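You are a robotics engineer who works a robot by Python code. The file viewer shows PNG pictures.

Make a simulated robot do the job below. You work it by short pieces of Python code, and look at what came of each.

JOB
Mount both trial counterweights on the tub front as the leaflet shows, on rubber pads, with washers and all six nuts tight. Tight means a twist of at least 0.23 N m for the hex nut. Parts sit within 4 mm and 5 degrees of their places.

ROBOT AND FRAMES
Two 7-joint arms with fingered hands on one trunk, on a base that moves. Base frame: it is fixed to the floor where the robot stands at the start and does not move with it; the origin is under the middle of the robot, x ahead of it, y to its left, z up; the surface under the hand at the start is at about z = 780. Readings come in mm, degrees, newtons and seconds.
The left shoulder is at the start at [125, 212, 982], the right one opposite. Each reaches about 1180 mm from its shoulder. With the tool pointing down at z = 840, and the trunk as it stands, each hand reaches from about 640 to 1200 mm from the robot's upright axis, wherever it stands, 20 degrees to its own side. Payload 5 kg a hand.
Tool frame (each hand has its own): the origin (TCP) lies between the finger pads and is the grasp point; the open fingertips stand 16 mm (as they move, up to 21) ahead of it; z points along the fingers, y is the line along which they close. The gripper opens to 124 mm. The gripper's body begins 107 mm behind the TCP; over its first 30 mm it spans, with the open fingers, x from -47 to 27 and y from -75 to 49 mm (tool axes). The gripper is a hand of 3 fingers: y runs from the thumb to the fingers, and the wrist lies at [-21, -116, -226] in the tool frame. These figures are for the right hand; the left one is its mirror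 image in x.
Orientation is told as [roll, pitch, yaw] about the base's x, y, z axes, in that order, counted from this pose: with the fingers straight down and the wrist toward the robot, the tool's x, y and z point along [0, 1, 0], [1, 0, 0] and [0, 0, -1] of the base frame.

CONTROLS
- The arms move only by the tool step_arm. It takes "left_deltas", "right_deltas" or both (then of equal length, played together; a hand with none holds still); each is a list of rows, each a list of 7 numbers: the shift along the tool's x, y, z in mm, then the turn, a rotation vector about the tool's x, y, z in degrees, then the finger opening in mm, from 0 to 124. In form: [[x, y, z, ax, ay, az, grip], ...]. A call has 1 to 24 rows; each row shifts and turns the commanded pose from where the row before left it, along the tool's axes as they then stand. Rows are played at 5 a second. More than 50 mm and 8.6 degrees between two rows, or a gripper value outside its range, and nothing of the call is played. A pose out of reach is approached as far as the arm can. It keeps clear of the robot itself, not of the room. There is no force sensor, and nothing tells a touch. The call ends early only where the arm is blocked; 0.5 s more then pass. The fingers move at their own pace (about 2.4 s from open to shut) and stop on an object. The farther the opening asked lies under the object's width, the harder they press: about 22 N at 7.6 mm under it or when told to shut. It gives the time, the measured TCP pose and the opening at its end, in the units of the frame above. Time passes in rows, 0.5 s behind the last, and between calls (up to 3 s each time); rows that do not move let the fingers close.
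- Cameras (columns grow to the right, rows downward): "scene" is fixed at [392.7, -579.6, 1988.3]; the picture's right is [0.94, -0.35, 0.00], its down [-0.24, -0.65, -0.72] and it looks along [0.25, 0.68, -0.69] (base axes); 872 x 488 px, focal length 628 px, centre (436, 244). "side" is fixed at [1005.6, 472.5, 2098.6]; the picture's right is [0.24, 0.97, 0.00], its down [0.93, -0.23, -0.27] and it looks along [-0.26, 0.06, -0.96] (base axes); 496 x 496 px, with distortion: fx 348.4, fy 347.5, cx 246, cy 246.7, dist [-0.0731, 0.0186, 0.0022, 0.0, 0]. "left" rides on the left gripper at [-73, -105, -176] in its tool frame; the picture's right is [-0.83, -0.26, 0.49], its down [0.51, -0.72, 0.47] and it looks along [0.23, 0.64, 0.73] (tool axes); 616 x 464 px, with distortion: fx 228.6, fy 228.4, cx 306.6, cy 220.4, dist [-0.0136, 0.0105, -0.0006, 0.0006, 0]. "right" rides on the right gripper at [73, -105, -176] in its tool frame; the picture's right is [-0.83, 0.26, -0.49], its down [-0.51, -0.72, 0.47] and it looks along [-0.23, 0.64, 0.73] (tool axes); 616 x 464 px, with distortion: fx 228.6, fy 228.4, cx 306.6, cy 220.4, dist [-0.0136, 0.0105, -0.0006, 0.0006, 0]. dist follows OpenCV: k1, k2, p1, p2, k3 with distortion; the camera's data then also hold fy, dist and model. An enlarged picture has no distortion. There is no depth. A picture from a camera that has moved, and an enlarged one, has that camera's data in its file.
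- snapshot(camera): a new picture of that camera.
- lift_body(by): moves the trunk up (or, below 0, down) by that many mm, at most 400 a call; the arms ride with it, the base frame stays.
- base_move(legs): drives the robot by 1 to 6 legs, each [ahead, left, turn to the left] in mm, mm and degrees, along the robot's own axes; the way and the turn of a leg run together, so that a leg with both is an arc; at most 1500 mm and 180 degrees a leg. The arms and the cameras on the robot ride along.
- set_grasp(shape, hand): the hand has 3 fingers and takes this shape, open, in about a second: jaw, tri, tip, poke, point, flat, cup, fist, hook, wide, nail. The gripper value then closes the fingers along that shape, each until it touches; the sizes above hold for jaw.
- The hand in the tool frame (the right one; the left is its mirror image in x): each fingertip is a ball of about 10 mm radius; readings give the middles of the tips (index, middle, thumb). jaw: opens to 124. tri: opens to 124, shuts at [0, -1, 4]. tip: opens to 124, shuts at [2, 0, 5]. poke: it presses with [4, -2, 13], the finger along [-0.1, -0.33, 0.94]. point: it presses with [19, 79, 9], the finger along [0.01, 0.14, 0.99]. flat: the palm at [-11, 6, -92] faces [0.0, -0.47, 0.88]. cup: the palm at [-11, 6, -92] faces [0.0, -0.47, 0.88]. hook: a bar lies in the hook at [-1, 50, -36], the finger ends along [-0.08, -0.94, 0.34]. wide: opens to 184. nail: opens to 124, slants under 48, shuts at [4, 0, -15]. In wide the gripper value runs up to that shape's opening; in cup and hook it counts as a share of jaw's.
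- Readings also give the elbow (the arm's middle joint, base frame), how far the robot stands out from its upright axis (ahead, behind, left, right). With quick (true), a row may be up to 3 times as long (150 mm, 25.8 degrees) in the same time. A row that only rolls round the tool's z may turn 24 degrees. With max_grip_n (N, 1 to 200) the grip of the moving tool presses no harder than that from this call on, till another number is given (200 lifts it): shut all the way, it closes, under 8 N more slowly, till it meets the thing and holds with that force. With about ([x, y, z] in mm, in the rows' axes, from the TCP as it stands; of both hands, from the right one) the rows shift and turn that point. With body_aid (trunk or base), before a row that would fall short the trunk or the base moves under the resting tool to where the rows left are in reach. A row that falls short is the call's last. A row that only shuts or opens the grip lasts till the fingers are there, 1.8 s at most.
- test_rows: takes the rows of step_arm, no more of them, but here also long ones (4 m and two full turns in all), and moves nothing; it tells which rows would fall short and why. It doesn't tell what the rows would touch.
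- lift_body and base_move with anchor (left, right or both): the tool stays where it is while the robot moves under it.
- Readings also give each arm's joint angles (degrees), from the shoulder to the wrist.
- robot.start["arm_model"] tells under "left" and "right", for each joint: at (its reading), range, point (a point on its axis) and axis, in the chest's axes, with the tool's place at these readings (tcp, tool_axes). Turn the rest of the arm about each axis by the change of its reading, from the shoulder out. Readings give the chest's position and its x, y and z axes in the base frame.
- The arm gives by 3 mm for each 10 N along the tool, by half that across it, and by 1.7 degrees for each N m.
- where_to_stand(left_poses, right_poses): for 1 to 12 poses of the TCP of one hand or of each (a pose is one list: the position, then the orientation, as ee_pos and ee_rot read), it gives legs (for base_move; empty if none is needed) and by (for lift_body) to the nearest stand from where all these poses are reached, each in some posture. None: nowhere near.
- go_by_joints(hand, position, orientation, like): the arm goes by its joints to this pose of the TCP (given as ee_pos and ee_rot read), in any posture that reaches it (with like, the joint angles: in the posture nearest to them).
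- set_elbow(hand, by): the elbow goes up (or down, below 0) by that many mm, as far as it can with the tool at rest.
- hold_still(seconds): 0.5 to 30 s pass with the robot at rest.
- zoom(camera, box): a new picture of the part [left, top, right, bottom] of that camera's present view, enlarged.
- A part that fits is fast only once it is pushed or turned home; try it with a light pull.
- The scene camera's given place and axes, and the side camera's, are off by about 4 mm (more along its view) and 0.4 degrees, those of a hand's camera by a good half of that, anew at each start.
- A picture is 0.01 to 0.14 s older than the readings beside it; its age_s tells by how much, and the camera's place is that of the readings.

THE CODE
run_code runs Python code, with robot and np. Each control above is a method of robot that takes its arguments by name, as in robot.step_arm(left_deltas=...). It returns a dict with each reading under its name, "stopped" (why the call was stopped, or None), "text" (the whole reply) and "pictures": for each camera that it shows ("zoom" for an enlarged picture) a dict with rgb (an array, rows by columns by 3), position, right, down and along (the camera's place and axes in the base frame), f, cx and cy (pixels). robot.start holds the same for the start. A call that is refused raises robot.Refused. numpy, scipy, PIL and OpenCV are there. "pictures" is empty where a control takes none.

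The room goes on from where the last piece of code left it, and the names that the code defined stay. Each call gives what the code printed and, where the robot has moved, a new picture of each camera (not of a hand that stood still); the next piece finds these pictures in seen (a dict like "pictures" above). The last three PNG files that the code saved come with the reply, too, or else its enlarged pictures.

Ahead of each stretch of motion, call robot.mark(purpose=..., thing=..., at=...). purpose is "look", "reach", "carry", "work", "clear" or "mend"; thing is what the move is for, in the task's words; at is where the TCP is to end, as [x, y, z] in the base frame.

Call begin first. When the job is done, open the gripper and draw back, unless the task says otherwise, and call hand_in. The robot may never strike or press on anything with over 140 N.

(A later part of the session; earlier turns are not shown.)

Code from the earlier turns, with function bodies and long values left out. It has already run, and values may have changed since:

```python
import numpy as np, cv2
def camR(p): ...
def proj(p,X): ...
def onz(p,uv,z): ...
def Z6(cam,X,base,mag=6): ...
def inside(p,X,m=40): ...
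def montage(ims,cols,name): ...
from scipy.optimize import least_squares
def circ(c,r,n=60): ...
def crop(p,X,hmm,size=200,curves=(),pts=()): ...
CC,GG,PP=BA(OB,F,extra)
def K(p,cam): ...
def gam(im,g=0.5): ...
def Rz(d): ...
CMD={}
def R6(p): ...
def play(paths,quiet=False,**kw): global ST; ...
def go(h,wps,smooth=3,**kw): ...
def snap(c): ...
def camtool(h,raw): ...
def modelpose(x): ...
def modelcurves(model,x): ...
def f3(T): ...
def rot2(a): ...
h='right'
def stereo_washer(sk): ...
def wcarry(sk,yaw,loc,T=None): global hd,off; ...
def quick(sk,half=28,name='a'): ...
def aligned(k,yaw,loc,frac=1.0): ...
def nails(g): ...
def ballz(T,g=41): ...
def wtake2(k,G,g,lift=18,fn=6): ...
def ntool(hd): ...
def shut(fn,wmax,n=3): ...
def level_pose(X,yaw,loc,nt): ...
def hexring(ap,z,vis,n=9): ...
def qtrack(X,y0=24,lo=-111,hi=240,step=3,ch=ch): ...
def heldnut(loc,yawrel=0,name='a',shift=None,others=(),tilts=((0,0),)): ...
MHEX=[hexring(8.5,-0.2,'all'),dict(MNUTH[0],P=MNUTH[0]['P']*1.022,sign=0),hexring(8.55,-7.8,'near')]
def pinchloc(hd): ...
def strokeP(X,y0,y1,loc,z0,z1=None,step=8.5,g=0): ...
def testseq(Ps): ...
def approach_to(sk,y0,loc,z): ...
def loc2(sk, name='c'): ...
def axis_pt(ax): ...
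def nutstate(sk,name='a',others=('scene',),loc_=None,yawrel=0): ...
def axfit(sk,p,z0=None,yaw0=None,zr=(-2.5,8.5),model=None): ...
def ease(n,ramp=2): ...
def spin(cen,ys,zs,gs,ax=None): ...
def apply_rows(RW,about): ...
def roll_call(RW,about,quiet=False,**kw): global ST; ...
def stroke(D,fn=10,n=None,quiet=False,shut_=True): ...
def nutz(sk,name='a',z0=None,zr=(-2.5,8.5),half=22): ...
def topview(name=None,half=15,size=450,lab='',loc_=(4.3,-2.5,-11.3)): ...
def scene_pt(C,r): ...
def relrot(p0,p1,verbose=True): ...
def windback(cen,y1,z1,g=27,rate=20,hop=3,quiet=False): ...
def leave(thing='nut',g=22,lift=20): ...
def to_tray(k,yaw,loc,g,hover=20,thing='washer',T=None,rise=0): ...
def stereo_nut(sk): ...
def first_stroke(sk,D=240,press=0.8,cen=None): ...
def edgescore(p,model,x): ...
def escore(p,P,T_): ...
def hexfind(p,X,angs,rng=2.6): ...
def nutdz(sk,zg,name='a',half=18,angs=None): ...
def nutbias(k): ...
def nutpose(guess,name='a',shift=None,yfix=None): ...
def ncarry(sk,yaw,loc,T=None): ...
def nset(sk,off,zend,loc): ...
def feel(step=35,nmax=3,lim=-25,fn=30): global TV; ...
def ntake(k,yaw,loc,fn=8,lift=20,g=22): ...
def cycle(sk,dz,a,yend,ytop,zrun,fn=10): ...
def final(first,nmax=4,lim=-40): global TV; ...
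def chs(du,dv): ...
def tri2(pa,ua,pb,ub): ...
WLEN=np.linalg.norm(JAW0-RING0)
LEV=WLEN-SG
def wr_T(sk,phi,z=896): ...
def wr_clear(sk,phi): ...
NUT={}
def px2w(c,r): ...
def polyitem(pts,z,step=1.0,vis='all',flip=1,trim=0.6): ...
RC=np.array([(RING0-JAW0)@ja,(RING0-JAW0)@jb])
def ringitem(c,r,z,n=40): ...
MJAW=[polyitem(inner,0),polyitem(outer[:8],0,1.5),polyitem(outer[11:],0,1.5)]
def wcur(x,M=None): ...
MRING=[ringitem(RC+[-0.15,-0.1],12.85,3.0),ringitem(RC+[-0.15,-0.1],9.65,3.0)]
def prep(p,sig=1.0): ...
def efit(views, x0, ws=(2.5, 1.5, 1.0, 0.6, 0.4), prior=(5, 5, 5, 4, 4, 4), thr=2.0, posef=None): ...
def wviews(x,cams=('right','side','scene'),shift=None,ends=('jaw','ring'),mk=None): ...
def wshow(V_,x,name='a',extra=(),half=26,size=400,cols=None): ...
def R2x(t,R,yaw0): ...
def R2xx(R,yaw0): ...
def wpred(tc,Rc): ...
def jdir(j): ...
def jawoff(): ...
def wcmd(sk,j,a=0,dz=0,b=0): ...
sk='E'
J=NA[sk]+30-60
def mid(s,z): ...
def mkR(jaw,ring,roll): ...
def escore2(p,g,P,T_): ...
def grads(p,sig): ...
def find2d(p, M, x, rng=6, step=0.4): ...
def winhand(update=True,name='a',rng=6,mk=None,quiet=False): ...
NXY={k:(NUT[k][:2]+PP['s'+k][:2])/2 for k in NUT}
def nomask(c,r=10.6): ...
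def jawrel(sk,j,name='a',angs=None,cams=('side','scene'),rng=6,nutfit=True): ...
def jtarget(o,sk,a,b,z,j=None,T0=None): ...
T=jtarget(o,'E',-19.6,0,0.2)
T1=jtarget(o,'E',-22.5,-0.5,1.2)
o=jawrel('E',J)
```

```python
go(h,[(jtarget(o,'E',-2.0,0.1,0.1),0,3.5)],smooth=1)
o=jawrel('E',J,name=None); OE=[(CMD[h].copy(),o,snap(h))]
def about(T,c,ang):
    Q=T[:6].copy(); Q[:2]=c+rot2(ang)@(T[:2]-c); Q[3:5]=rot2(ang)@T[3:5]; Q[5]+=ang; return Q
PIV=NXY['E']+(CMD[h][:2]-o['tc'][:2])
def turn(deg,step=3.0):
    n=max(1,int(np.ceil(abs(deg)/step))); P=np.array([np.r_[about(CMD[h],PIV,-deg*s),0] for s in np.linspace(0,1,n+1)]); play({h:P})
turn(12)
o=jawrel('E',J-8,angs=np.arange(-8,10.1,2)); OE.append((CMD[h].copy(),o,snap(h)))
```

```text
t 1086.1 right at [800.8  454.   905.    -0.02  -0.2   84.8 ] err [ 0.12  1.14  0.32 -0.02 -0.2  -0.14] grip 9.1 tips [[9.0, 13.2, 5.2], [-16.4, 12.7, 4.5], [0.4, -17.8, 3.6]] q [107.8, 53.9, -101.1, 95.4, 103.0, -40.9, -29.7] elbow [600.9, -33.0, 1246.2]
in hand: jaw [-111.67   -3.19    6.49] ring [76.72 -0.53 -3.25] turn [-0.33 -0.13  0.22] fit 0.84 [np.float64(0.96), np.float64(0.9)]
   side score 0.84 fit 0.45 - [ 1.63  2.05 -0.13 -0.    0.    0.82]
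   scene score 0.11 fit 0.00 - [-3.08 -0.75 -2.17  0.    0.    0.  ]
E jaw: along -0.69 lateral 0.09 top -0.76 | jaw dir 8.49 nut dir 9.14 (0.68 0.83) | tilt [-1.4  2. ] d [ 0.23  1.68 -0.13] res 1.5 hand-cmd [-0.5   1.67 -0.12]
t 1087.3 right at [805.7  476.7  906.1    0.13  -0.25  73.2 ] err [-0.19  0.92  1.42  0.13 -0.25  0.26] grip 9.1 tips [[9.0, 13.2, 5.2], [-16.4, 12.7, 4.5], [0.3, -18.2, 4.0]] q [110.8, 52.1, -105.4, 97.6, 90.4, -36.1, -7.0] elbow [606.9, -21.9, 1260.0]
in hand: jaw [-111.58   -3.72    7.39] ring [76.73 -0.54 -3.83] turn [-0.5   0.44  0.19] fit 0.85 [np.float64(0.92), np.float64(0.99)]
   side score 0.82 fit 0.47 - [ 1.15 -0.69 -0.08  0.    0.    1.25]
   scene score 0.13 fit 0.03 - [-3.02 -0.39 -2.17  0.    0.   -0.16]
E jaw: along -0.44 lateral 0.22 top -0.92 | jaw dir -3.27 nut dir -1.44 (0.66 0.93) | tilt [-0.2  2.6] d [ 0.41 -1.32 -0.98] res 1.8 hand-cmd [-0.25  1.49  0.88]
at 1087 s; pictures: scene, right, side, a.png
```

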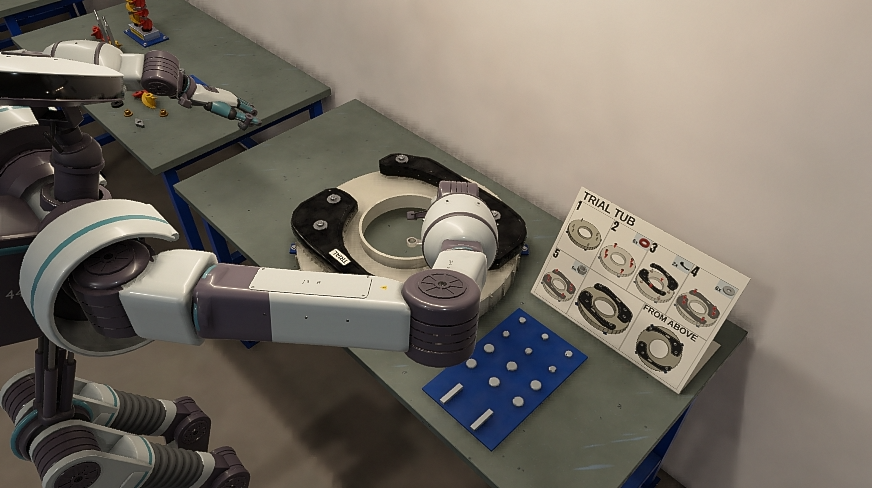

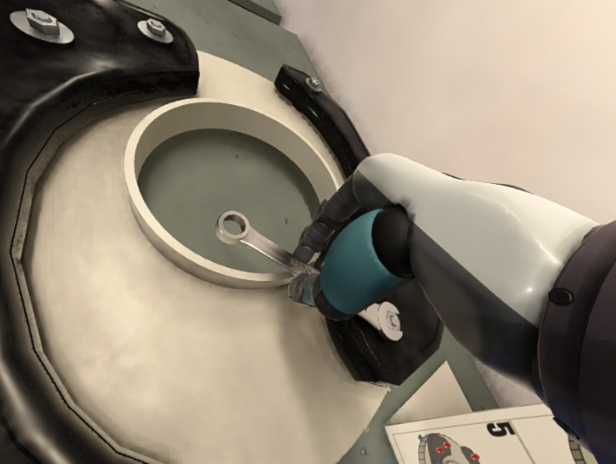

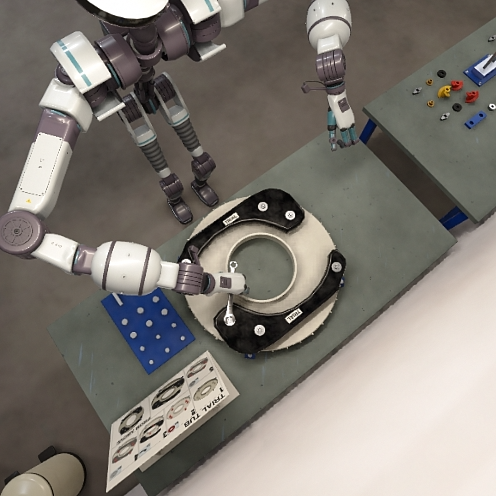

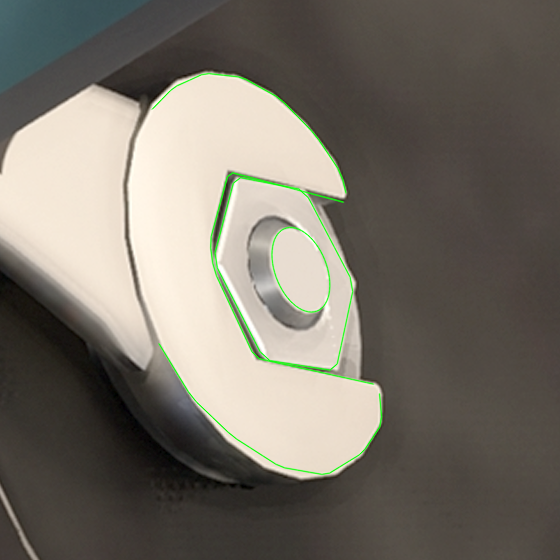

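```python
def lagrep(L):
    c0,o0,_=L[0]
    for c,o,_ in L:
        Rr=R6(c[:6]); g=o['Rc'].T@(o['x'][:3]+modelpose(o['x'])@np.r_[RC*LEV/WLEN,0]-(o['tc']-o['d']))
        yh=np.degrees(np.arctan2(o['Rc'][1,1],o['Rc'][0,1]))
        print('cmd %6.1f jaw lag %5.2f nut %6.1f play %4.1f | hand yaw lag %5.2f hand-cmd(tool) %s grip pt in hand y %5.2f z %5.2f wrench-hand %6.2f'%(c[5]-c0[5],(o['j']-o0['j'])-(c[5]-c0[5]),o['jn'],o['jn']-o['j'],(yh-c[5]+180)%360-180,(Rr.T@(o['tc']-c[:3])).round(2),g[1],g[2],(o['j']-yh+180)%360-180))
turn(12)
o=jawrel('E',J-21,angs=np.arange(-8,10.1,2),cams=()); OE.append((CMD[h].copy(),o,snap(h))); lagrep(OE)
```

```text
t 1088.5 right at [814.4  499.4  906.5    0.08  -0.27  61.  ] err [-1.35  2.28  1.82  0.08 -0.27  0.06] grip 8.5 tips [[9.0, 13.2, 5.2], [-17.1, 13.5, 3.7], [0.3, -18.2, 4.0]] q [112.6, 49.6, -107.4, 98.7, 75.0, -36.3, 18.5] elbow [614.9, -3.9, 1266.9]
in hand: jaw [-111.3    -4.54    8.05] ring [76.92  0.02 -4.  ] turn [-0.12  0.25  0.43] fit 0.82 [np.float64(0.93), np.float64(0.99)]
E jaw: along -0.18 lateral 0.33 top -1.26 | jaw dir -15.99 nut dir -13.26 (0.67 0.89) | tilt [0.6 2.8] d [0.97 0.55 0.05] res 0.6 hand-cmd [0.93 2.56 1.25]
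cmd    0.0 jaw lag  0.00 nut    9.1 play  0.6 | hand yaw lag -0.17 hand-cmd(tool) [0.64 1.62 0.12] grip pt in hand y -1.67 z  2.50 wrench-hand -76.28
cmd  -12.0 jaw lag  0.23 nut   -1.4 play  1.8 | hand yaw lag  0.23 hand-cmd(tool) [ 0.67  1.35 -0.88] grip pt in hand y -1.87 z  2.52 wrench-hand -76.45
cmd  -24.0 jaw lag -0.48 nut  -13.3 play  2.7 | hand yaw lag -0.07 hand-cmd(tool) [ 0.43  2.69 -1.25] grip pt in hand y -1.87 z  2.69 wrench-hand -76.87
at 1088 s; pictures: scene, right, side, a.png
```

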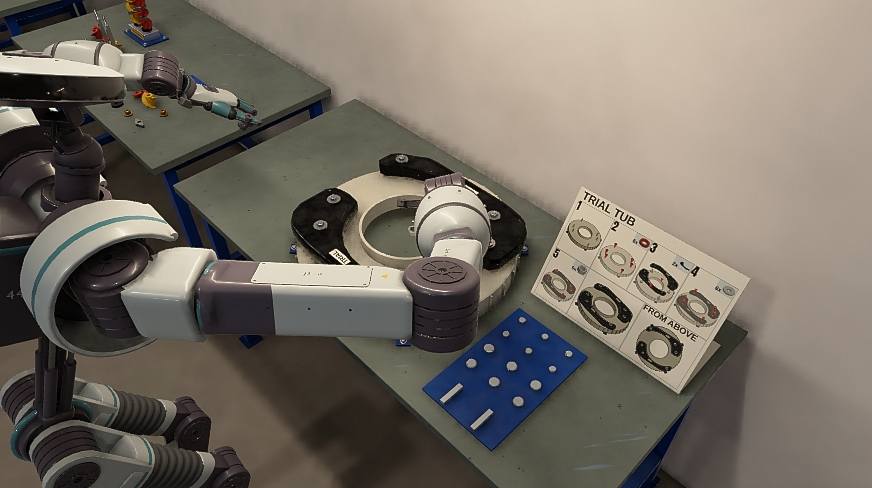

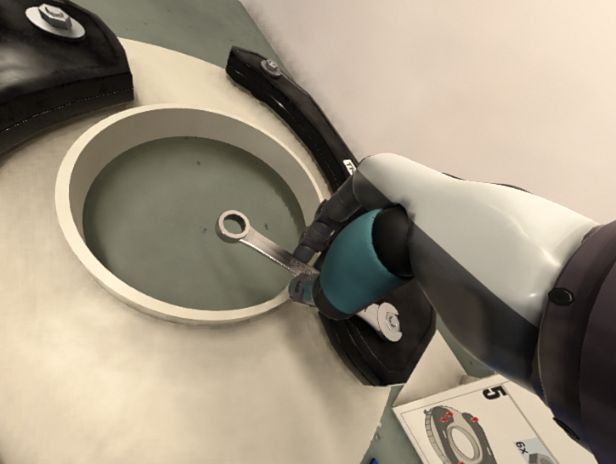

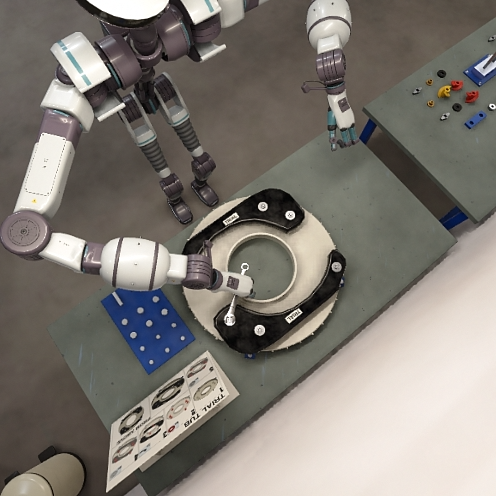

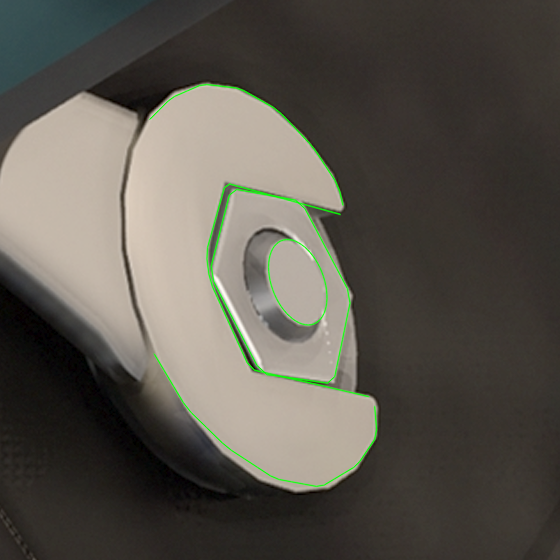

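```python
turn(16)
o=jawrel('E',o['jn']-15,angs=np.arange(-8,10.1,2),cams=()); OE.append((CMD[h].copy(),o,snap(h)))
if o['j']-OE[0][1]['j']-(CMD[h][5]-OE[0][0][5])<1.0:
    turn(16)
    o=jawrel('E',o['jn']-15,angs=np.arange(-8,10.1,2),cams=()); OE.append((CMD[h].copy(),o,snap(h)))
lagrep(OE)
```

```text
t 1090.1 right at [834.5  523.3  907.3    0.35  -0.49  45.1 ] err [-0.87  1.79  2.62  0.35 -0.49  0.16] grip 8.6 tips [[9.0, 13.2, 5.2], [-14.5, 12.7, 3.6], [0.3, -18.2, 4.0]] q [111.2, 46.2, -105.6, 98.1, 59.3, -43.0, 45.1] elbow [627.1, 24.2, 1260.8]
in hand: jaw [-111.16   -4.19    8.6 ] ring [77.02 -0.24 -4.34] turn [ 0.28  0.28 -0.2 ] fit 0.83 [np.float64(0.89), np.float64(0.99)]
E jaw: along -2.09 lateral -0.05 top 0.47 | jaw dir -31.56 nut dir -29.27 (0.68 0.93) | tilt [1.6 2.6] d [ 1.3  -0.09  0.53] res 1.1 hand-cmd [-1.24  2.05  3.66]
t 1091.7 right at [858.9  540.8  906.8    0.27  -0.08  28.9 ] err [-2.04  1.26  2.12  0.27 -0.08 -0.04] grip 8.9 tips [[9.0, 13.2, 5.2], [-14.5, 12.7, 3.6], [-0.4, -17.9, 3.5]] q [110.2, 41.8, -103.7, 95.1, 52.0, -52.7, 63.8] elbow [636.5, 62.7, 1249.8]
in hand: jaw [-111.34   -3.86    7.85] ring [76.9  -0.77 -4.5 ] turn [ 0.05 -0.18 -0.27] fit 0.85 [np.float64(0.88), np.float64(1.0)]
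E jaw: along -1.28 lateral 0.15 top -0.23 | jaw dir -47.58 nut dir -44.99 (0.67 0.95) | tilt [2.1 2.5] d [1.53 0.21 0.57] res 1.2 hand-cmd [-0.24  2.03  2.63]
cmd    0.0 jaw lag  0.00 nut    9.1 play  0.6 | hand yaw lag -0.17 hand-cmd(tool) [0.64 1.62 0.12] grip pt in hand y -1.67 z  2.50 wrench-hand -76.28
cmd  -12.0 jaw lag  0.23 nut   -1.4 play  1.8 | hand yaw lag  0.23 hand-cmd(tool) [ 0.67  1.35 -0.88] grip pt in hand y -1.87 z  2.52 wrench-hand -76.45
cmd  -24.0 jaw lag -0.48 nut  -13.3 play  2.7 | hand yaw lag -0.07 hand-cmd(tool) [ 0.43  2.69 -1.25] grip pt in hand y -1.87 z  2.69 wrench-hand -76.87
cmd  -40.0 jaw lag -0.05 nut  -29.3 play  2.3 | hand yaw lag  0.16 hand-cmd(tool) [ 2.32  0.57 -3.66] grip pt in hand y -1.89 z  2.72 wrench-hand -76.66
cmd  -56.0 jaw lag -0.07 nut  -45.0 play  2.6 | hand yaw lag -0.12 hand-cmd(tool) [ 1.9   0.78 -2.63] grip pt in hand y -2.07 z  2.31 wrench-hand -76.40
at 1092 s; pictures: scene, right, side, a.png
```

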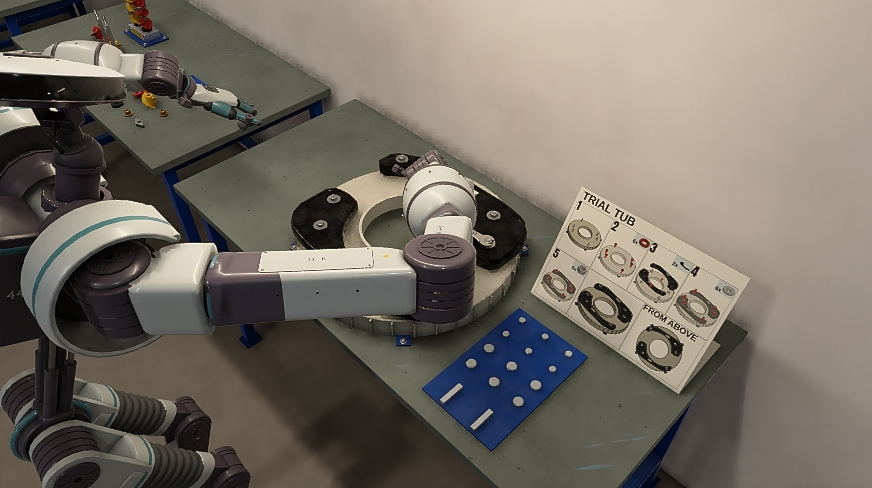

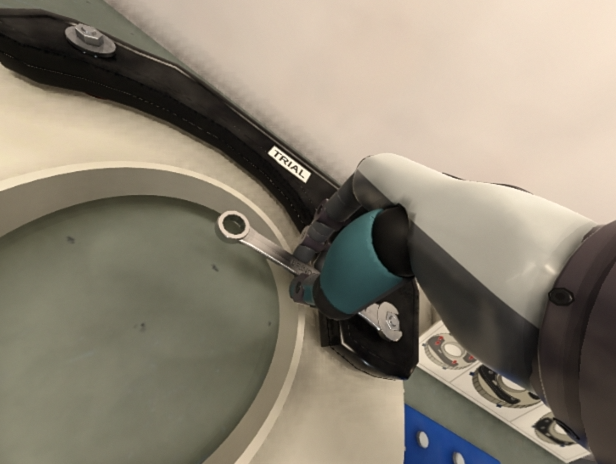

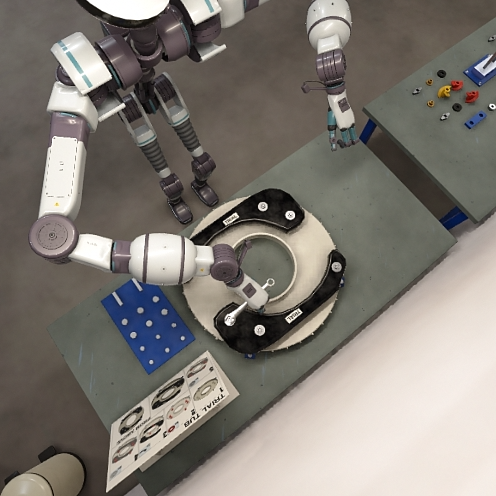

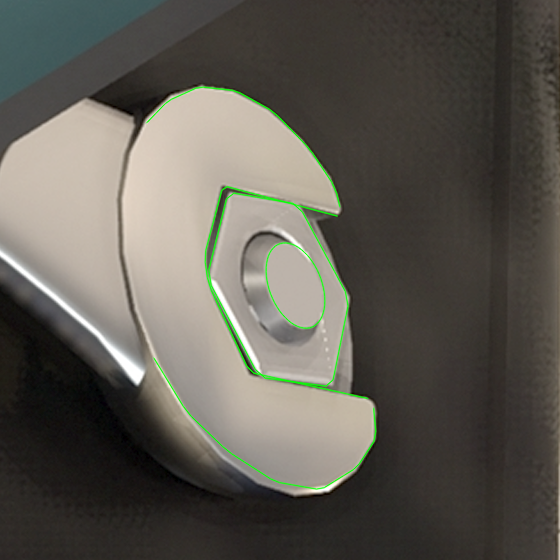

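```python
def refpics():
    raw=snap(h); tc,Rc=camtool(h,raw); x=wpred(tc,Rc); R=modelpose(x); out=dict(raw=raw,tc=tc,Rc=Rc,x=x,cmd=CMD[h].copy())
    Xs=dict(jaw=x[:3],ring=x[:3]+R@np.r_[RC,3],mid=x[:3]+R@np.r_[RC*0.66,0])
    base=K(raw,h)
    for k,X in Xs.items(): out[k]=K(Z6(h,X,base,6),h)
    for c in('side','scene'):
        b=K(snap(c),c)
        for k in('jaw','ring'): out[c+k]=K(Z6(c,Xs[k],b,6),c)
    return out
def trackpt(p0,p1,X0,X1g,rad,mask_pts=None):
    # shift (px of p1) of a patch round X0 between two enlarged pictures
    u0=proj(p0,X0)[0]; u1=proj(p1,X1g)[0]; r=int(rad*p0['f']/((X0-p0['position'])@camR(p0)[2]))
    g0=cv2.cvtColor(p0['rgb'],cv2.COLOR_RGB2GRAY).astype(np.float32); g1=cv2.cvtColor(p1['rgb'],cv2.COLOR_RGB2GRAY).astype(np.float32)
    f1,st,er=cv2.calcOpticalFlowPyrLK(g0.astype(np.uint8),g1.astype(np.uint8),(u0-0.5).astype(np.float32)[None,None],(u1-0.5).astype(np.float32)[None,None].copy(),winSize=(2*r+1,2*r+1),maxLevel=1,flags=cv2.OPTFLOW_USE_INITIAL_FLOW,criteria=(3,60,0.001))
    return f1[0,0]+0.5
def state(r):
    # wrench in the hand, finely; ring in the side camera
    V_=[(r['jaw'],MJAW,0.2,None),(r['ring'],MRING,0.2,None)]; out={}
    for k,M,loc in(('jaw',MJAW,np.zeros(3)),('ring',MRING,np.r_[RC,3])):
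        p=r[k]; D,s=find2d(p,M,r['x'],2.4,0.3); x1=r['x'].copy(); x1[:3]+=D
        x,fr,_=efit([(p,M,0.15,None)],x1,ws=(0.8,0.5,0.4),prior=(3,3,3,0.01,0.01,0.01)); X=x[:3]+modelpose(x)@loc
        tc,Rc=camtool(h,p) if False else (r['tc'],r['Rc'])
        v=camR(p)@(X-p['position']); out[k]=v/np.linalg.norm(v)
    p=r['sidering']; D,s=find2d(p,MRING,r['x'],3,0.3); x1=r['x'].copy(); x1[:3]+=D
    x,fr,_=efit([(p,MRING,0.2,None)],x1,ws=(1.0,0.7,0.6),prior=(3,3,0.001,0.001,0.001,0.001)); X=x[:3]+modelpose(x)@np.r_[RC,3]
    out['sring']=np.array(onz(p,proj(p,X)[0],911.5)).reshape(-1); out['sfit']=fr
    return out
RA=[refpics() for _ in range(3)]
for r in RA:
    s=state(r); print({k:np.round(v*(250 if k in('jaw','ring') else 1),2) for k,v in s.items()}, r['tc'].round(2))
print(camR(RA[0]['jaw'])-camR(K(RA[0]['raw'],h)))
```

```text
{'jaw': array([ 80.78,  95.66, 216.39]), 'ring': array([-75.13,   3.98, 238.41]), 'sring': array([821.92, 608.83, 911.5 ]), 'sfit': np.float64(0.92)} [859.18 541.36 906.74]
{'jaw': array([ 80.78,  95.65, 216.39]), 'ring': array([-75.13,   3.98, 238.41]), 'sring': array([821.91, 608.83, 911.5 ]), 'sfit': np.float64(0.94)} [859.18 541.36 906.74]
{'jaw': array([ 80.78,  95.65, 216.39]), 'ring': array([-75.13,   3.98, 238.41]), 'sring': array([821.91, 608.83, 911.5 ]), 'sfit': np.float64(0.94)} [859.18 541.36 906.74]
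[[0. 0. 0.]
 [0. 0. 0.]
 [0. 0. 0.]]
at 1092 s; pictures: 3421_zoom.png, 3423_zoom.png, 3424_zoom.png
```

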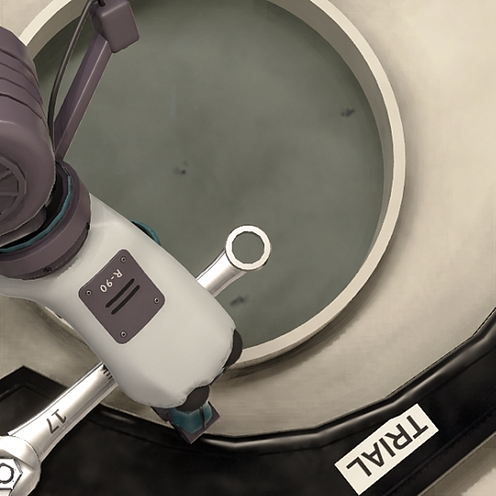

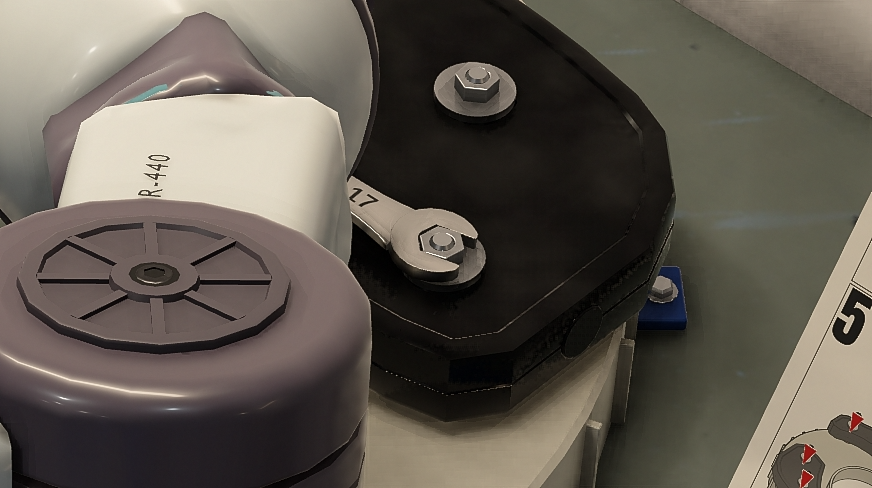

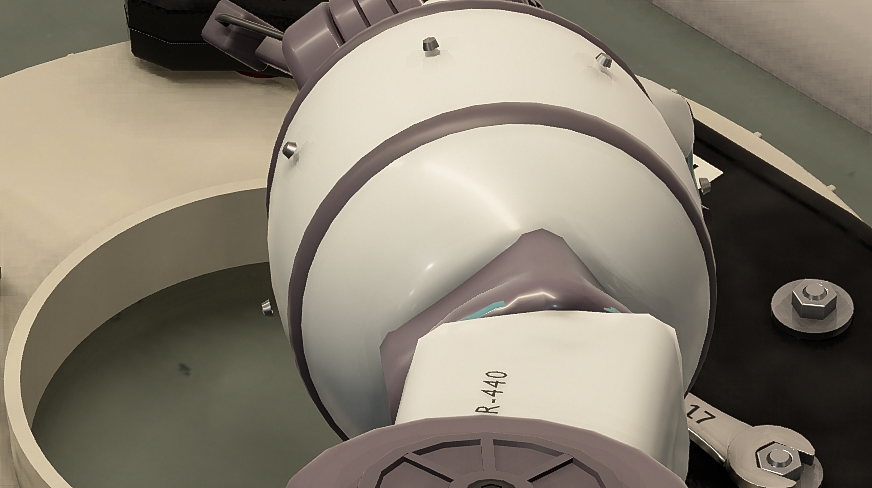

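```python
def compare(r0,r1,c):
    s0,s1=state(r0),state(r1); dc=r1['cmd'][5]-r0['cmd'][5]
    ang=lambda s:np.degrees(np.arctan2(*(s['sring'][:2]-c)[::-1]))
    Rm=r0['Rc'].T@camR(r0['jaw']).T; out={}
    for k in('jaw','ring'):
        X=r0['x'][:3] if k=='jaw' else r0['x'][:3]+modelpose(r0['x'])@np.r_[RC,3]
        L=np.linalg.norm(X-r0['jaw']['position']); v0=Rm@s0[k]; dv=Rm@(s1[k]-s0[k])*L
        dv=dv-v0*(dv[0]/v0[0]) if k=='jaw' else dv-v0*(dv[2]/v0[2]); out[k]=dv
    print('cmd turn %.2f, wrench turn (side cam) %.3f, fits %.2f %.2f'%(dc,(ang(s1)-ang(s0)+180)%360-180,s0['sfit'],s1['sfit']),'in-hand shift jaw',out['jaw'].round(2),'ring',out['ring'].round(2))
    v=relrot(r0['raw'],r1['raw'],verbose=False); R=R6(r0['cmd'][:6])
    print('   hand turned',v[:3].round(2),'moved (tool)',(R.T@v[3:]).round(2),'commanded',(R.T@(r1['cmd'][:3]-r0['cmd'][:3])).round(2),'reading',(R.T@(r1['tc']-r0['tc'])).round(2))
turn(-2,step=1)
RB=refpics(); compare(RA[0],RB,NXY['E'])
o=jawrel('E',o['jn'],angs=np.arange(-8,10.1,2),cams=('scene',)); OE.append((CMD[h].copy(),o,snap(h))); lagrep(OE)
```

```text
t 1092.7 right at [856.3  540.4  904.6    0.33  -0.16  30.8 ] err [-1.19  2.71 -0.08  0.33 -0.16 -0.14] grip 8.9 tips [[9.0, 13.2, 5.2], [-14.5, 12.7, 3.6], [-0.4, -17.9, 3.5]] q [110.1, 42.4, -103.8, 95.5, 52.4, -51.5, 61.9] elbow [638.2, 55.6, 1251.0]
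cmd turn 2.00, wrench turn (side cam) 1.608, fits 0.93 0.89 in-hand shift jaw [-0.   -0.46 -1.4 ] ring [ 0.11 -0.09  0.  ]
   hand turned [0.29 0.61 0.3 ] moved (tool) [-1.82  1.32  0.93] commanded [ 0.05 -3.92  0.  ] reading [-0.48 -3.43  1.32]
in hand: jaw [-111.33   -4.3     6.46] ring [77.04 -0.12 -3.24] turn [-0.02 -0.8   0.33] fit 0.85 [np.float64(0.91), np.float64(0.99)]
   scene score 0.87 fit 0.70 used [ 0.82  0.14  1.52  0.   -0.    0.08]
E jaw: along -1.42 lateral 0.14 top -0.10 | jaw dir -45.91 nut dir -44.28 (0.67 0.96) | tilt [1.4 2.1] d [1.12 0.77 0.72] res 1.4 hand-cmd [0.04 2.37 1.46]
cmd    0.0 jaw lag  0.00 nut    9.1 play  0.6 | hand yaw lag -0.17 hand-cmd(tool) [0.64 1.62 0.12] grip pt in hand y -1.67 z  2.50 wrench-hand -76.28
cmd  -12.0 jaw lag  0.23 nut   -1.4 play  1.8 | hand yaw lag  0.23 hand-cmd(tool) [ 0.67  1.35 -0.88] grip pt in hand y -1.87 z  2.52 wrench-hand -76.45
cmd  -24.0 jaw lag -0.48 nut  -13.3 play  2.7 | hand yaw lag -0.07 hand-cmd(tool) [ 0.43  2.69 -1.25] grip pt in hand y -1.87 z  2.69 wrench-hand -76.87
cmd  -40.0 jaw lag -0.05 nut  -29.3 play  2.3 | hand yaw lag  0.16 hand-cmd(tool) [ 2.32  0.57 -3.66] grip pt in hand y -1.89 z  2.72 wrench-hand -76.66
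cmd  -56.0 jaw lag -0.07 nut  -45.0 play  2.6 | hand yaw lag -0.12 hand-cmd(tool) [ 1.9   0.78 -2.63] grip pt in hand y -2.07 z  2.31 wrench-hand -76.40
cmd  -54.0 jaw lag -0.41 nut  -44.3 play  1.6 | hand yaw lag -0.11 hand-cmd(tool) [ 2.01  1.25 -1.46] grip pt in hand y -1.87 z  2.49 wrench-hand -76.74
at 1093 s; pictures: scene, side, a.png
```

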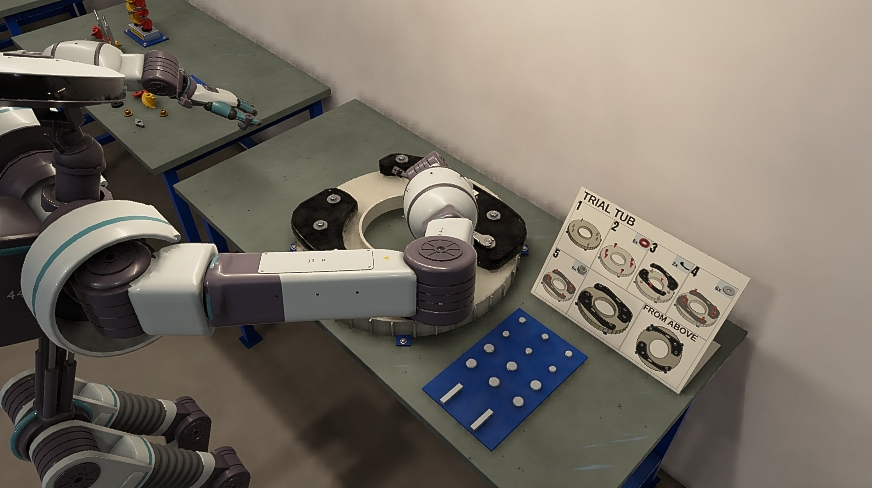

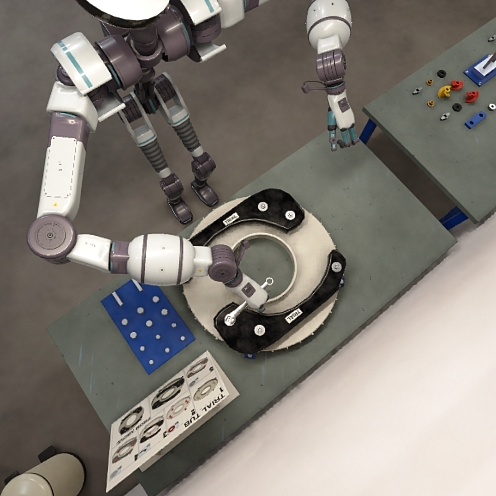

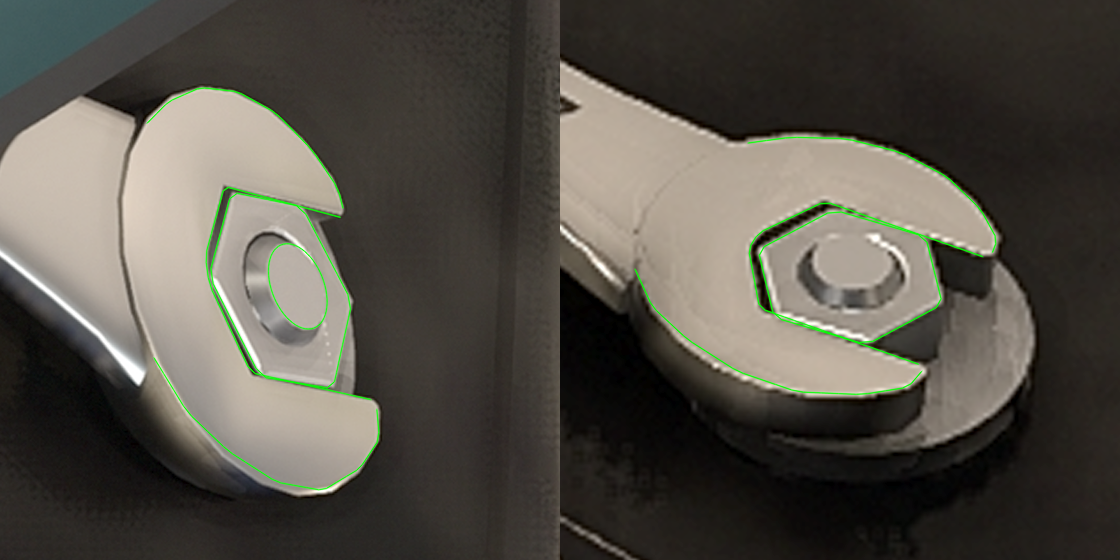

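```python
print(wr_clear('E',92))
turn(28,step=3.5)
RA2=refpics()
o=jawrel('E',o['jn']-26,angs=np.arange(-8,10.1,2),cams=('scene',)); OE.append((CMD[h].copy(),o,snap(h))); lagrep(OE)
```

```text
(np.float64(-15.724934286847345), np.float64(43.456172608464726))
t 1094.7 right at [908.   553.2  905.9    0.52  -0.37   2.9 ] err [-1.99  1.26  1.22  0.52 -0.37 -0.04] grip 8.9 tips [[9.0, 13.2, 5.2], [-14.5, 12.7, 3.6], [-0.4, -17.9, 3.5]] q [108.8, 34.4, -101.6, 85.8, 48.8, -67.2, 84.7] elbow [647.1, 123.2, 1239.9]
in hand: jaw [-111.24   -4.36    6.04] ring [77.18 -0.48 -2.9 ] turn [-0.2  -0.24 -0.08] fit 0.83 [np.float64(0.88), np.float64(0.98)]
   scene score 0.90 fit 0.69 used [ 2.06 -0.34  1.09  0.   -0.   -0.08]
E jaw: along -1.52 lateral 0.10 top -0.17 | jaw dir -73.70 nut dir -71.68 (0.61 0.72) | tilt [2.3 1. ] d [ 1.75 -0.66  1.33] res 2.0 hand-cmd [0.05 1.97 1.59]
cmd    0.0 jaw lag  0.00 nut    9.1 play  0.6 | hand yaw lag -0.17 hand-cmd(tool) [0.64 1.62 0.12] grip pt in hand y -1.67 z  2.50 wrench-hand -76.28
cmd  -12.0 jaw lag  0.23 nut   -1.4 play  1.8 | hand yaw lag  0.23 hand-cmd(tool) [ 0.67  1.35 -0.88] grip pt in hand y -1.87 z  2.52 wrench-hand -76.45
cmd  -24.0 jaw lag -0.48 nut  -13.3 play  2.7 | hand yaw lag -0.07 hand-cmd(tool) [ 0.43  2.69 -1.25] grip pt in hand y -1.87 z  2.69 wrench-hand -76.87
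cmd  -40.0 jaw lag -0.05 nut  -29.3 play  2.3 | hand yaw lag  0.16 hand-cmd(tool) [ 2.32  0.57 -3.66] grip pt in hand y -1.89 z  2.72 wrench-hand -76.66
cmd  -56.0 jaw lag -0.07 nut  -45.0 play  2.6 | hand yaw lag -0.12 hand-cmd(tool) [ 1.9   0.78 -2.63] grip pt in hand y -2.07 z  2.31 wrench-hand -76.40
cmd  -54.0 jaw lag -0.41 nut  -44.3 play  1.6 | hand yaw lag -0.11 hand-cmd(tool) [ 2.01  1.25 -1.46] grip pt in hand y -1.87 z  2.49 wrench-hand -76.74
cmd  -82.0 jaw lag -0.19 nut  -71.7 play  2.0 | hand yaw lag  0.01 hand-cmd(tool) [ 1.97  0.15 -1.59] grip pt in hand y -2.10 z  2.52 wrench-hand -76.66
at 1095 s; pictures: scene, right, side, a.png
```

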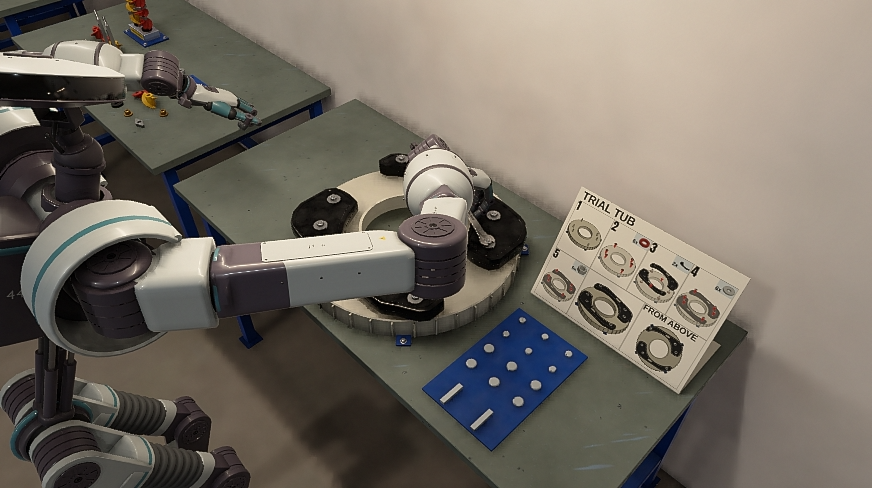

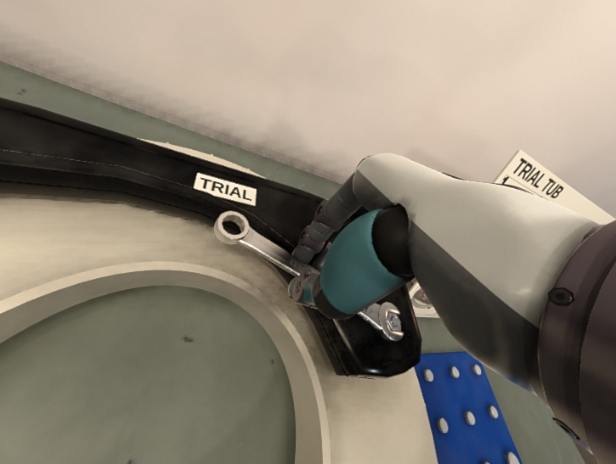

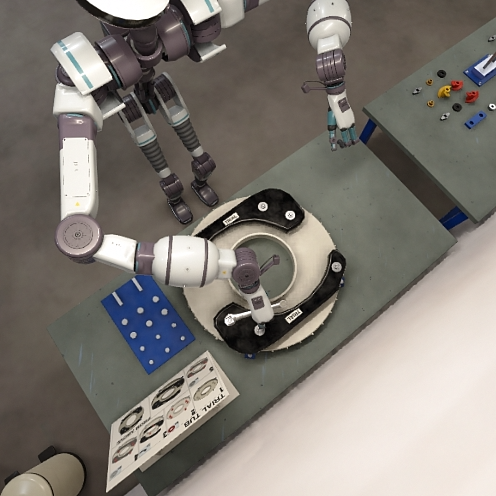

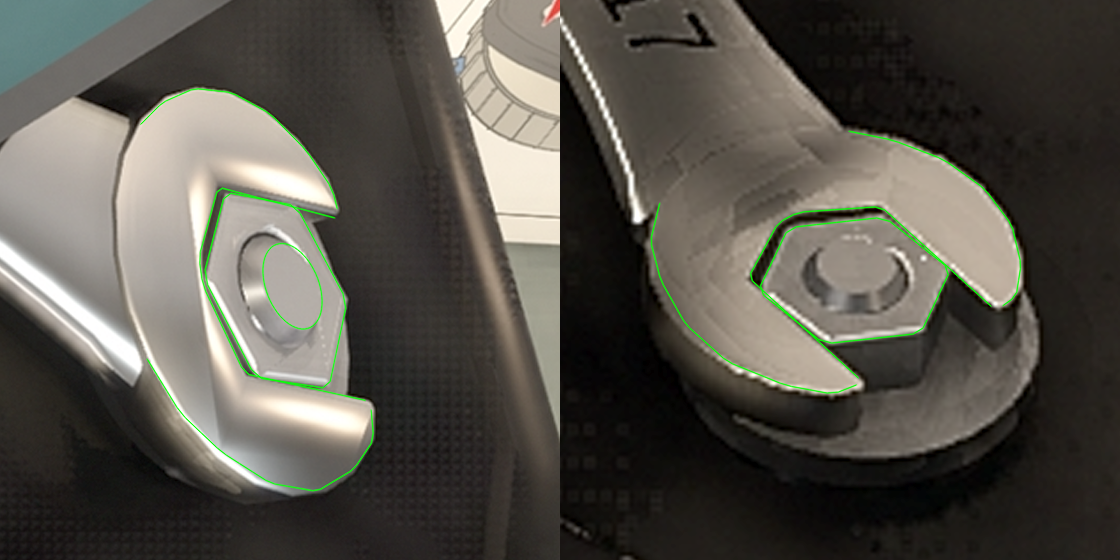

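```python
turn(-2,step=1)
RB2=refpics(); compare(RA2,RB2,NXY['E'])
def protr(r,a):
    p=r['jaw']; Xn=np.r_[NXY[sk],899.3]
    sc,Xh,ah=hexfind(p,Xn.copy(),a+np.arange(-4,4.1,2),rng=3.0)
    xn,fr,_=efit([(p,MHEX[:1],0.15,None)],np.r_[Xh,0,0,ah],ws=(0.6,0.4,0.3),prior=(1,1,0.001,0.001,0.001,2))
    t_=np.radians(np.arange(0,360,6)); N=np.c_[np.cos(t_),np.sin(t_),0*t_]
    M=[ringitem([0,0],3.9,0)]; xs,f2,_=efit([(p,M,0.15,None)],np.r_[xn[:3]+[0,0,1.9],0,0,0],ws=(0.6,0.4,0.3),prior=(0.001,0.001,2,0.001,0.001,0.001))
    print('angle %.2f (%.2f) stud above nut %.2f (%.2f)'%(xn[5],fr,xs[2]-xn[2],f2))
    return gam(crop(p,xn[:3],13,400,modelcurves(MHEX,xn)[:1]+[circ(xs[:3],3.9)])[0],0.7)
montage([protr(r,a) for r,a in((RA[0],-75),(RB,-75),(RA2,-102),(RB2,-102))],4,'a')
```

```text
t 1095.5 right at [905.9  554.4  907.2    0.54  -0.46   4.7 ] err [-0.17  2.61  2.52  0.54 -0.46 -0.24] grip 8.9 tips [[9.0, 13.2, 5.2], [-14.5, 12.7, 3.6], [0.6, -17.9, 3.8]] q [108.8, 34.9, -101.6, 86.6, 48.6, -66.5, 83.5] elbow [646.2, 114.8, 1244.3]
cmd turn 2.00, wrench turn (side cam) 0.825, fits 0.64 0.75 in-hand shift jaw [-0.   -0.81  1.48] ring [0.06 1.63 0.  ]
   hand turned [-0.05 -0.27  1.16] moved (tool) [-0.73 -1.36 -0.46] commanded [ 0.05 -3.92  0.  ] reading [-0.57 -0.76 -1.83]
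angle -75.14 (0.89) stud above nut 1.51 (0.88)
angle -74.38 (0.91) stud above nut 1.49 (0.90)
angle -101.72 (0.70) stud above nut 1.44 (0.65)
angle -101.15 (0.85) stud above nut 1.53 (0.62)
at 1096 s; pictures: scene, side, a.png
```

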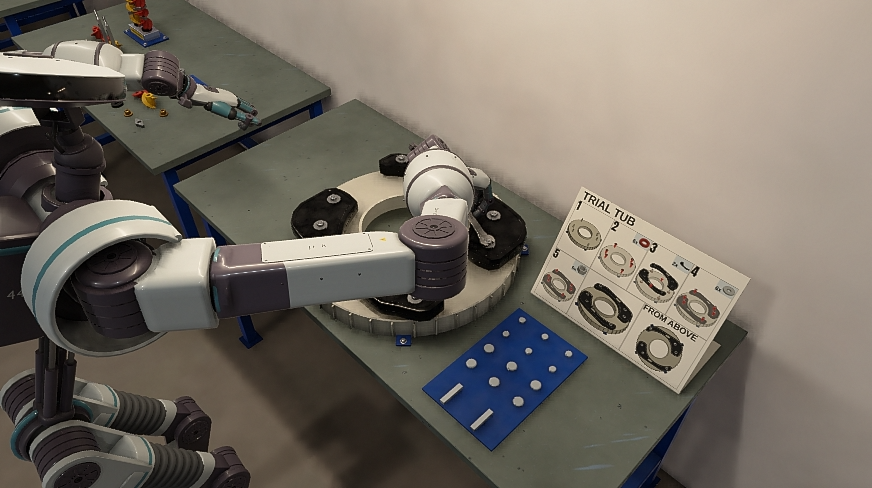

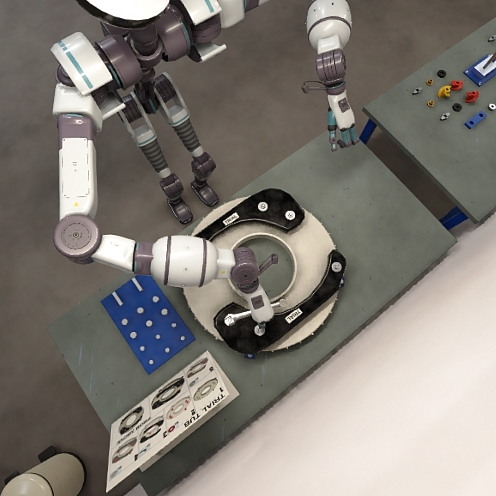

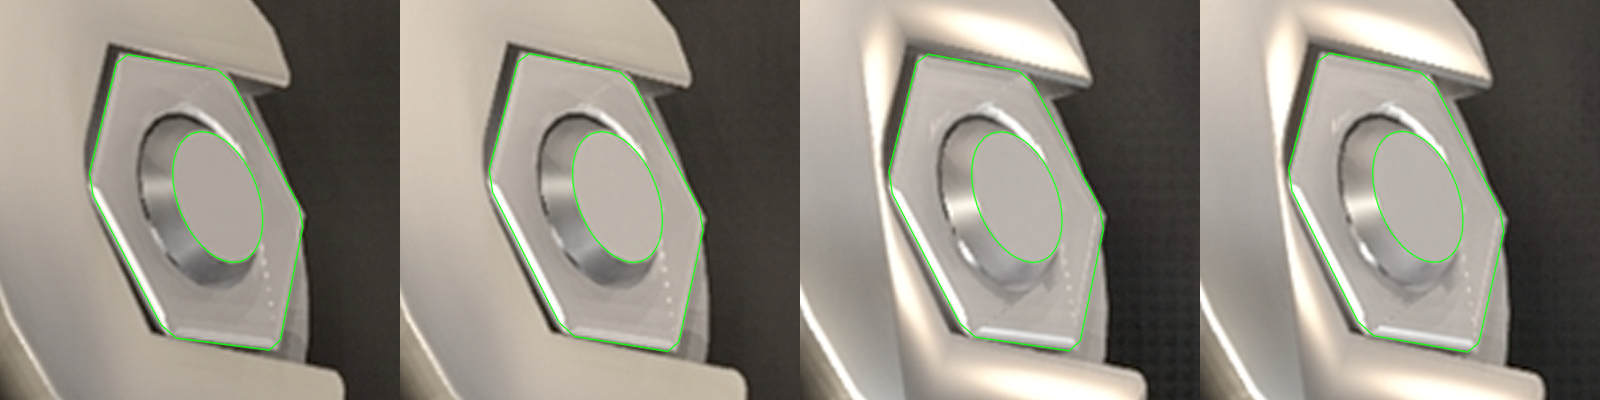

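```python
turn(-1.5,step=1.5)
RC2=refpics(); compare(RB2,RC2,NXY['E']); compare(RA2,RC2,NXY['E'])
o=jawrel('E',o['jn'],angs=np.arange(-8,10.1,2),cams=('scene',),name='b'); OE.append((CMD[h].copy(),o,snap(h))); lagrep(OE)
def nutfix(p,a):
    Xn=np.r_[NXY[sk],899.3]; xn,fr,_=efit([(p,MHEX[:1],0.2,None)],np.r_[Xn,0,0,a],ws=(0.8,0.6,0.5),prior=(1,1,0.001,0.001,0.001,3)); return xn[5],fr
for r in(RA2,RB2,RC2): print(np.round(nutfix(r['scenejaw'],-101.5),2))
montage([protr(r,-102) for r in(RA2,RB2,RC2)],3,'a')
```

```text
t 1096.3 right at [903.3  553.1  906.5    0.45  -0.45   6.5 ] err [ 0.17  1.51  1.82  0.45 -0.45  0.06] grip 8.8 tips [[9.0, 13.2, 5.2], [-15.1, 13.4, 5.0], [0.6, -17.9, 3.8]] q [108.8, 35.4, -101.6, 87.3, 48.5, -65.6, 82.3] elbow [644.3, 111.2, 1242.1]
cmd turn 1.50, wrench turn (side cam) 1.691, fits 0.75 0.45 in-hand shift jaw [0.   0.42 1.34] ring [-0.08  0.43  0.  ]
   hand turned [-0.32 -0.11  1.09] moved (tool) [-1.3  -0.43  1.06] commanded [ 0.05 -2.94  0.  ] reading [ 0.27 -3.82  0.28]
cmd turn 3.50, wrench turn (side cam) 2.515, fits 0.64 0.45 in-hand shift jaw [ 0.   -0.38  2.81] ring [-0.02  2.06  0.  ]
   hand turned [-0.62  0.08  2.26] moved (tool) [-1.56  0.28  1.91] commanded [ 0.   -6.87  0.  ] reading [-0.43 -4.59 -1.54]
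in hand: jaw [-111.03   -4.81    8.61] ring [77.09  0.44 -4.71] turn [0.59 1.35 0.38] fit 0.78 [np.float64(0.9), np.float64(0.96)]
   scene score 0.91 fit 0.65 used [ 0.48  0.57  0.66  0.   -0.   -0.11]
E jaw: along -1.48 lateral 0.20 top -0.30 | jaw dir -70.56 nut dir -70.70 (0.63 0.79) | tilt [3.3 1.5] d [-0.01 -0.43  1.63] res 2.4 hand-cmd [0.58 1.89 3.43]
cmd    0.0 jaw lag  0.00 nut    9.1 play  0.6 | hand yaw lag -0.17 hand-cmd(tool) [0.64 1.62 0.12] grip pt in hand y -1.67 z  2.50 wrench-hand -76.28
cmd  -12.0 jaw lag  0.23 nut   -1.4 play  1.8 | hand yaw lag  0.23 hand-cmd(tool) [ 0.67  1.35 -0.88] grip pt in hand y -1.87 z  2.52 wrench-hand -76.45
cmd  -24.0 jaw lag -0.48 nut  -13.3 play  2.7 | hand yaw lag -0.07 hand-cmd(tool) [ 0.43  2.69 -1.25] grip pt in hand y -1.87 z  2.69 wrench-hand -76.87
cmd  -40.0 jaw lag -0.05 nut  -29.3 play  2.3 | hand yaw lag  0.16 hand-cmd(tool) [ 2.32  0.57 -3.66] grip pt in hand y -1.89 z  2.72 wrench-hand -76.66
cmd  -56.0 jaw lag -0.07 nut  -45.0 play  2.6 | hand yaw lag -0.12 hand-cmd(tool) [ 1.9   0.78 -2.63] grip pt in hand y -2.07 z  2.31 wrench-hand -76.40
cmd  -54.0 jaw lag -0.41 nut  -44.3 play  1.6 | hand yaw lag -0.11 hand-cmd(tool) [ 2.01  1.25 -1.46] grip pt in hand y -1.87 z  2.49 wrench-hand -76.74
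cmd  -82.0 jaw lag -0.19 nut  -71.7 play  2.0 | hand yaw lag  0.01 hand-cmd(tool) [ 1.97  0.15 -1.59] grip pt in hand y -2.10 z  2.52 wrench-hand -76.66
cmd  -78.5 jaw lag -0.56 nut  -70.7 play -0.1 | hand yaw lag  0.02 hand-cmd(tool) [ 1.81  0.79 -3.43] grip pt in hand y -1.75 z  2.50 wrench-hand -77.02
[-101.66    0.83]
[-101.1     0.85]
[-101.29    0.81]
angle -101.72 (0.70) stud above nut 1.44 (0.65)
angle -101.15 (0.85) stud above nut 1.53 (0.62)
angle -100.86 (0.70) stud above nut 1.48 (0.78)
at 1096 s; pictures: scene, right, side, b.png, a.png
```

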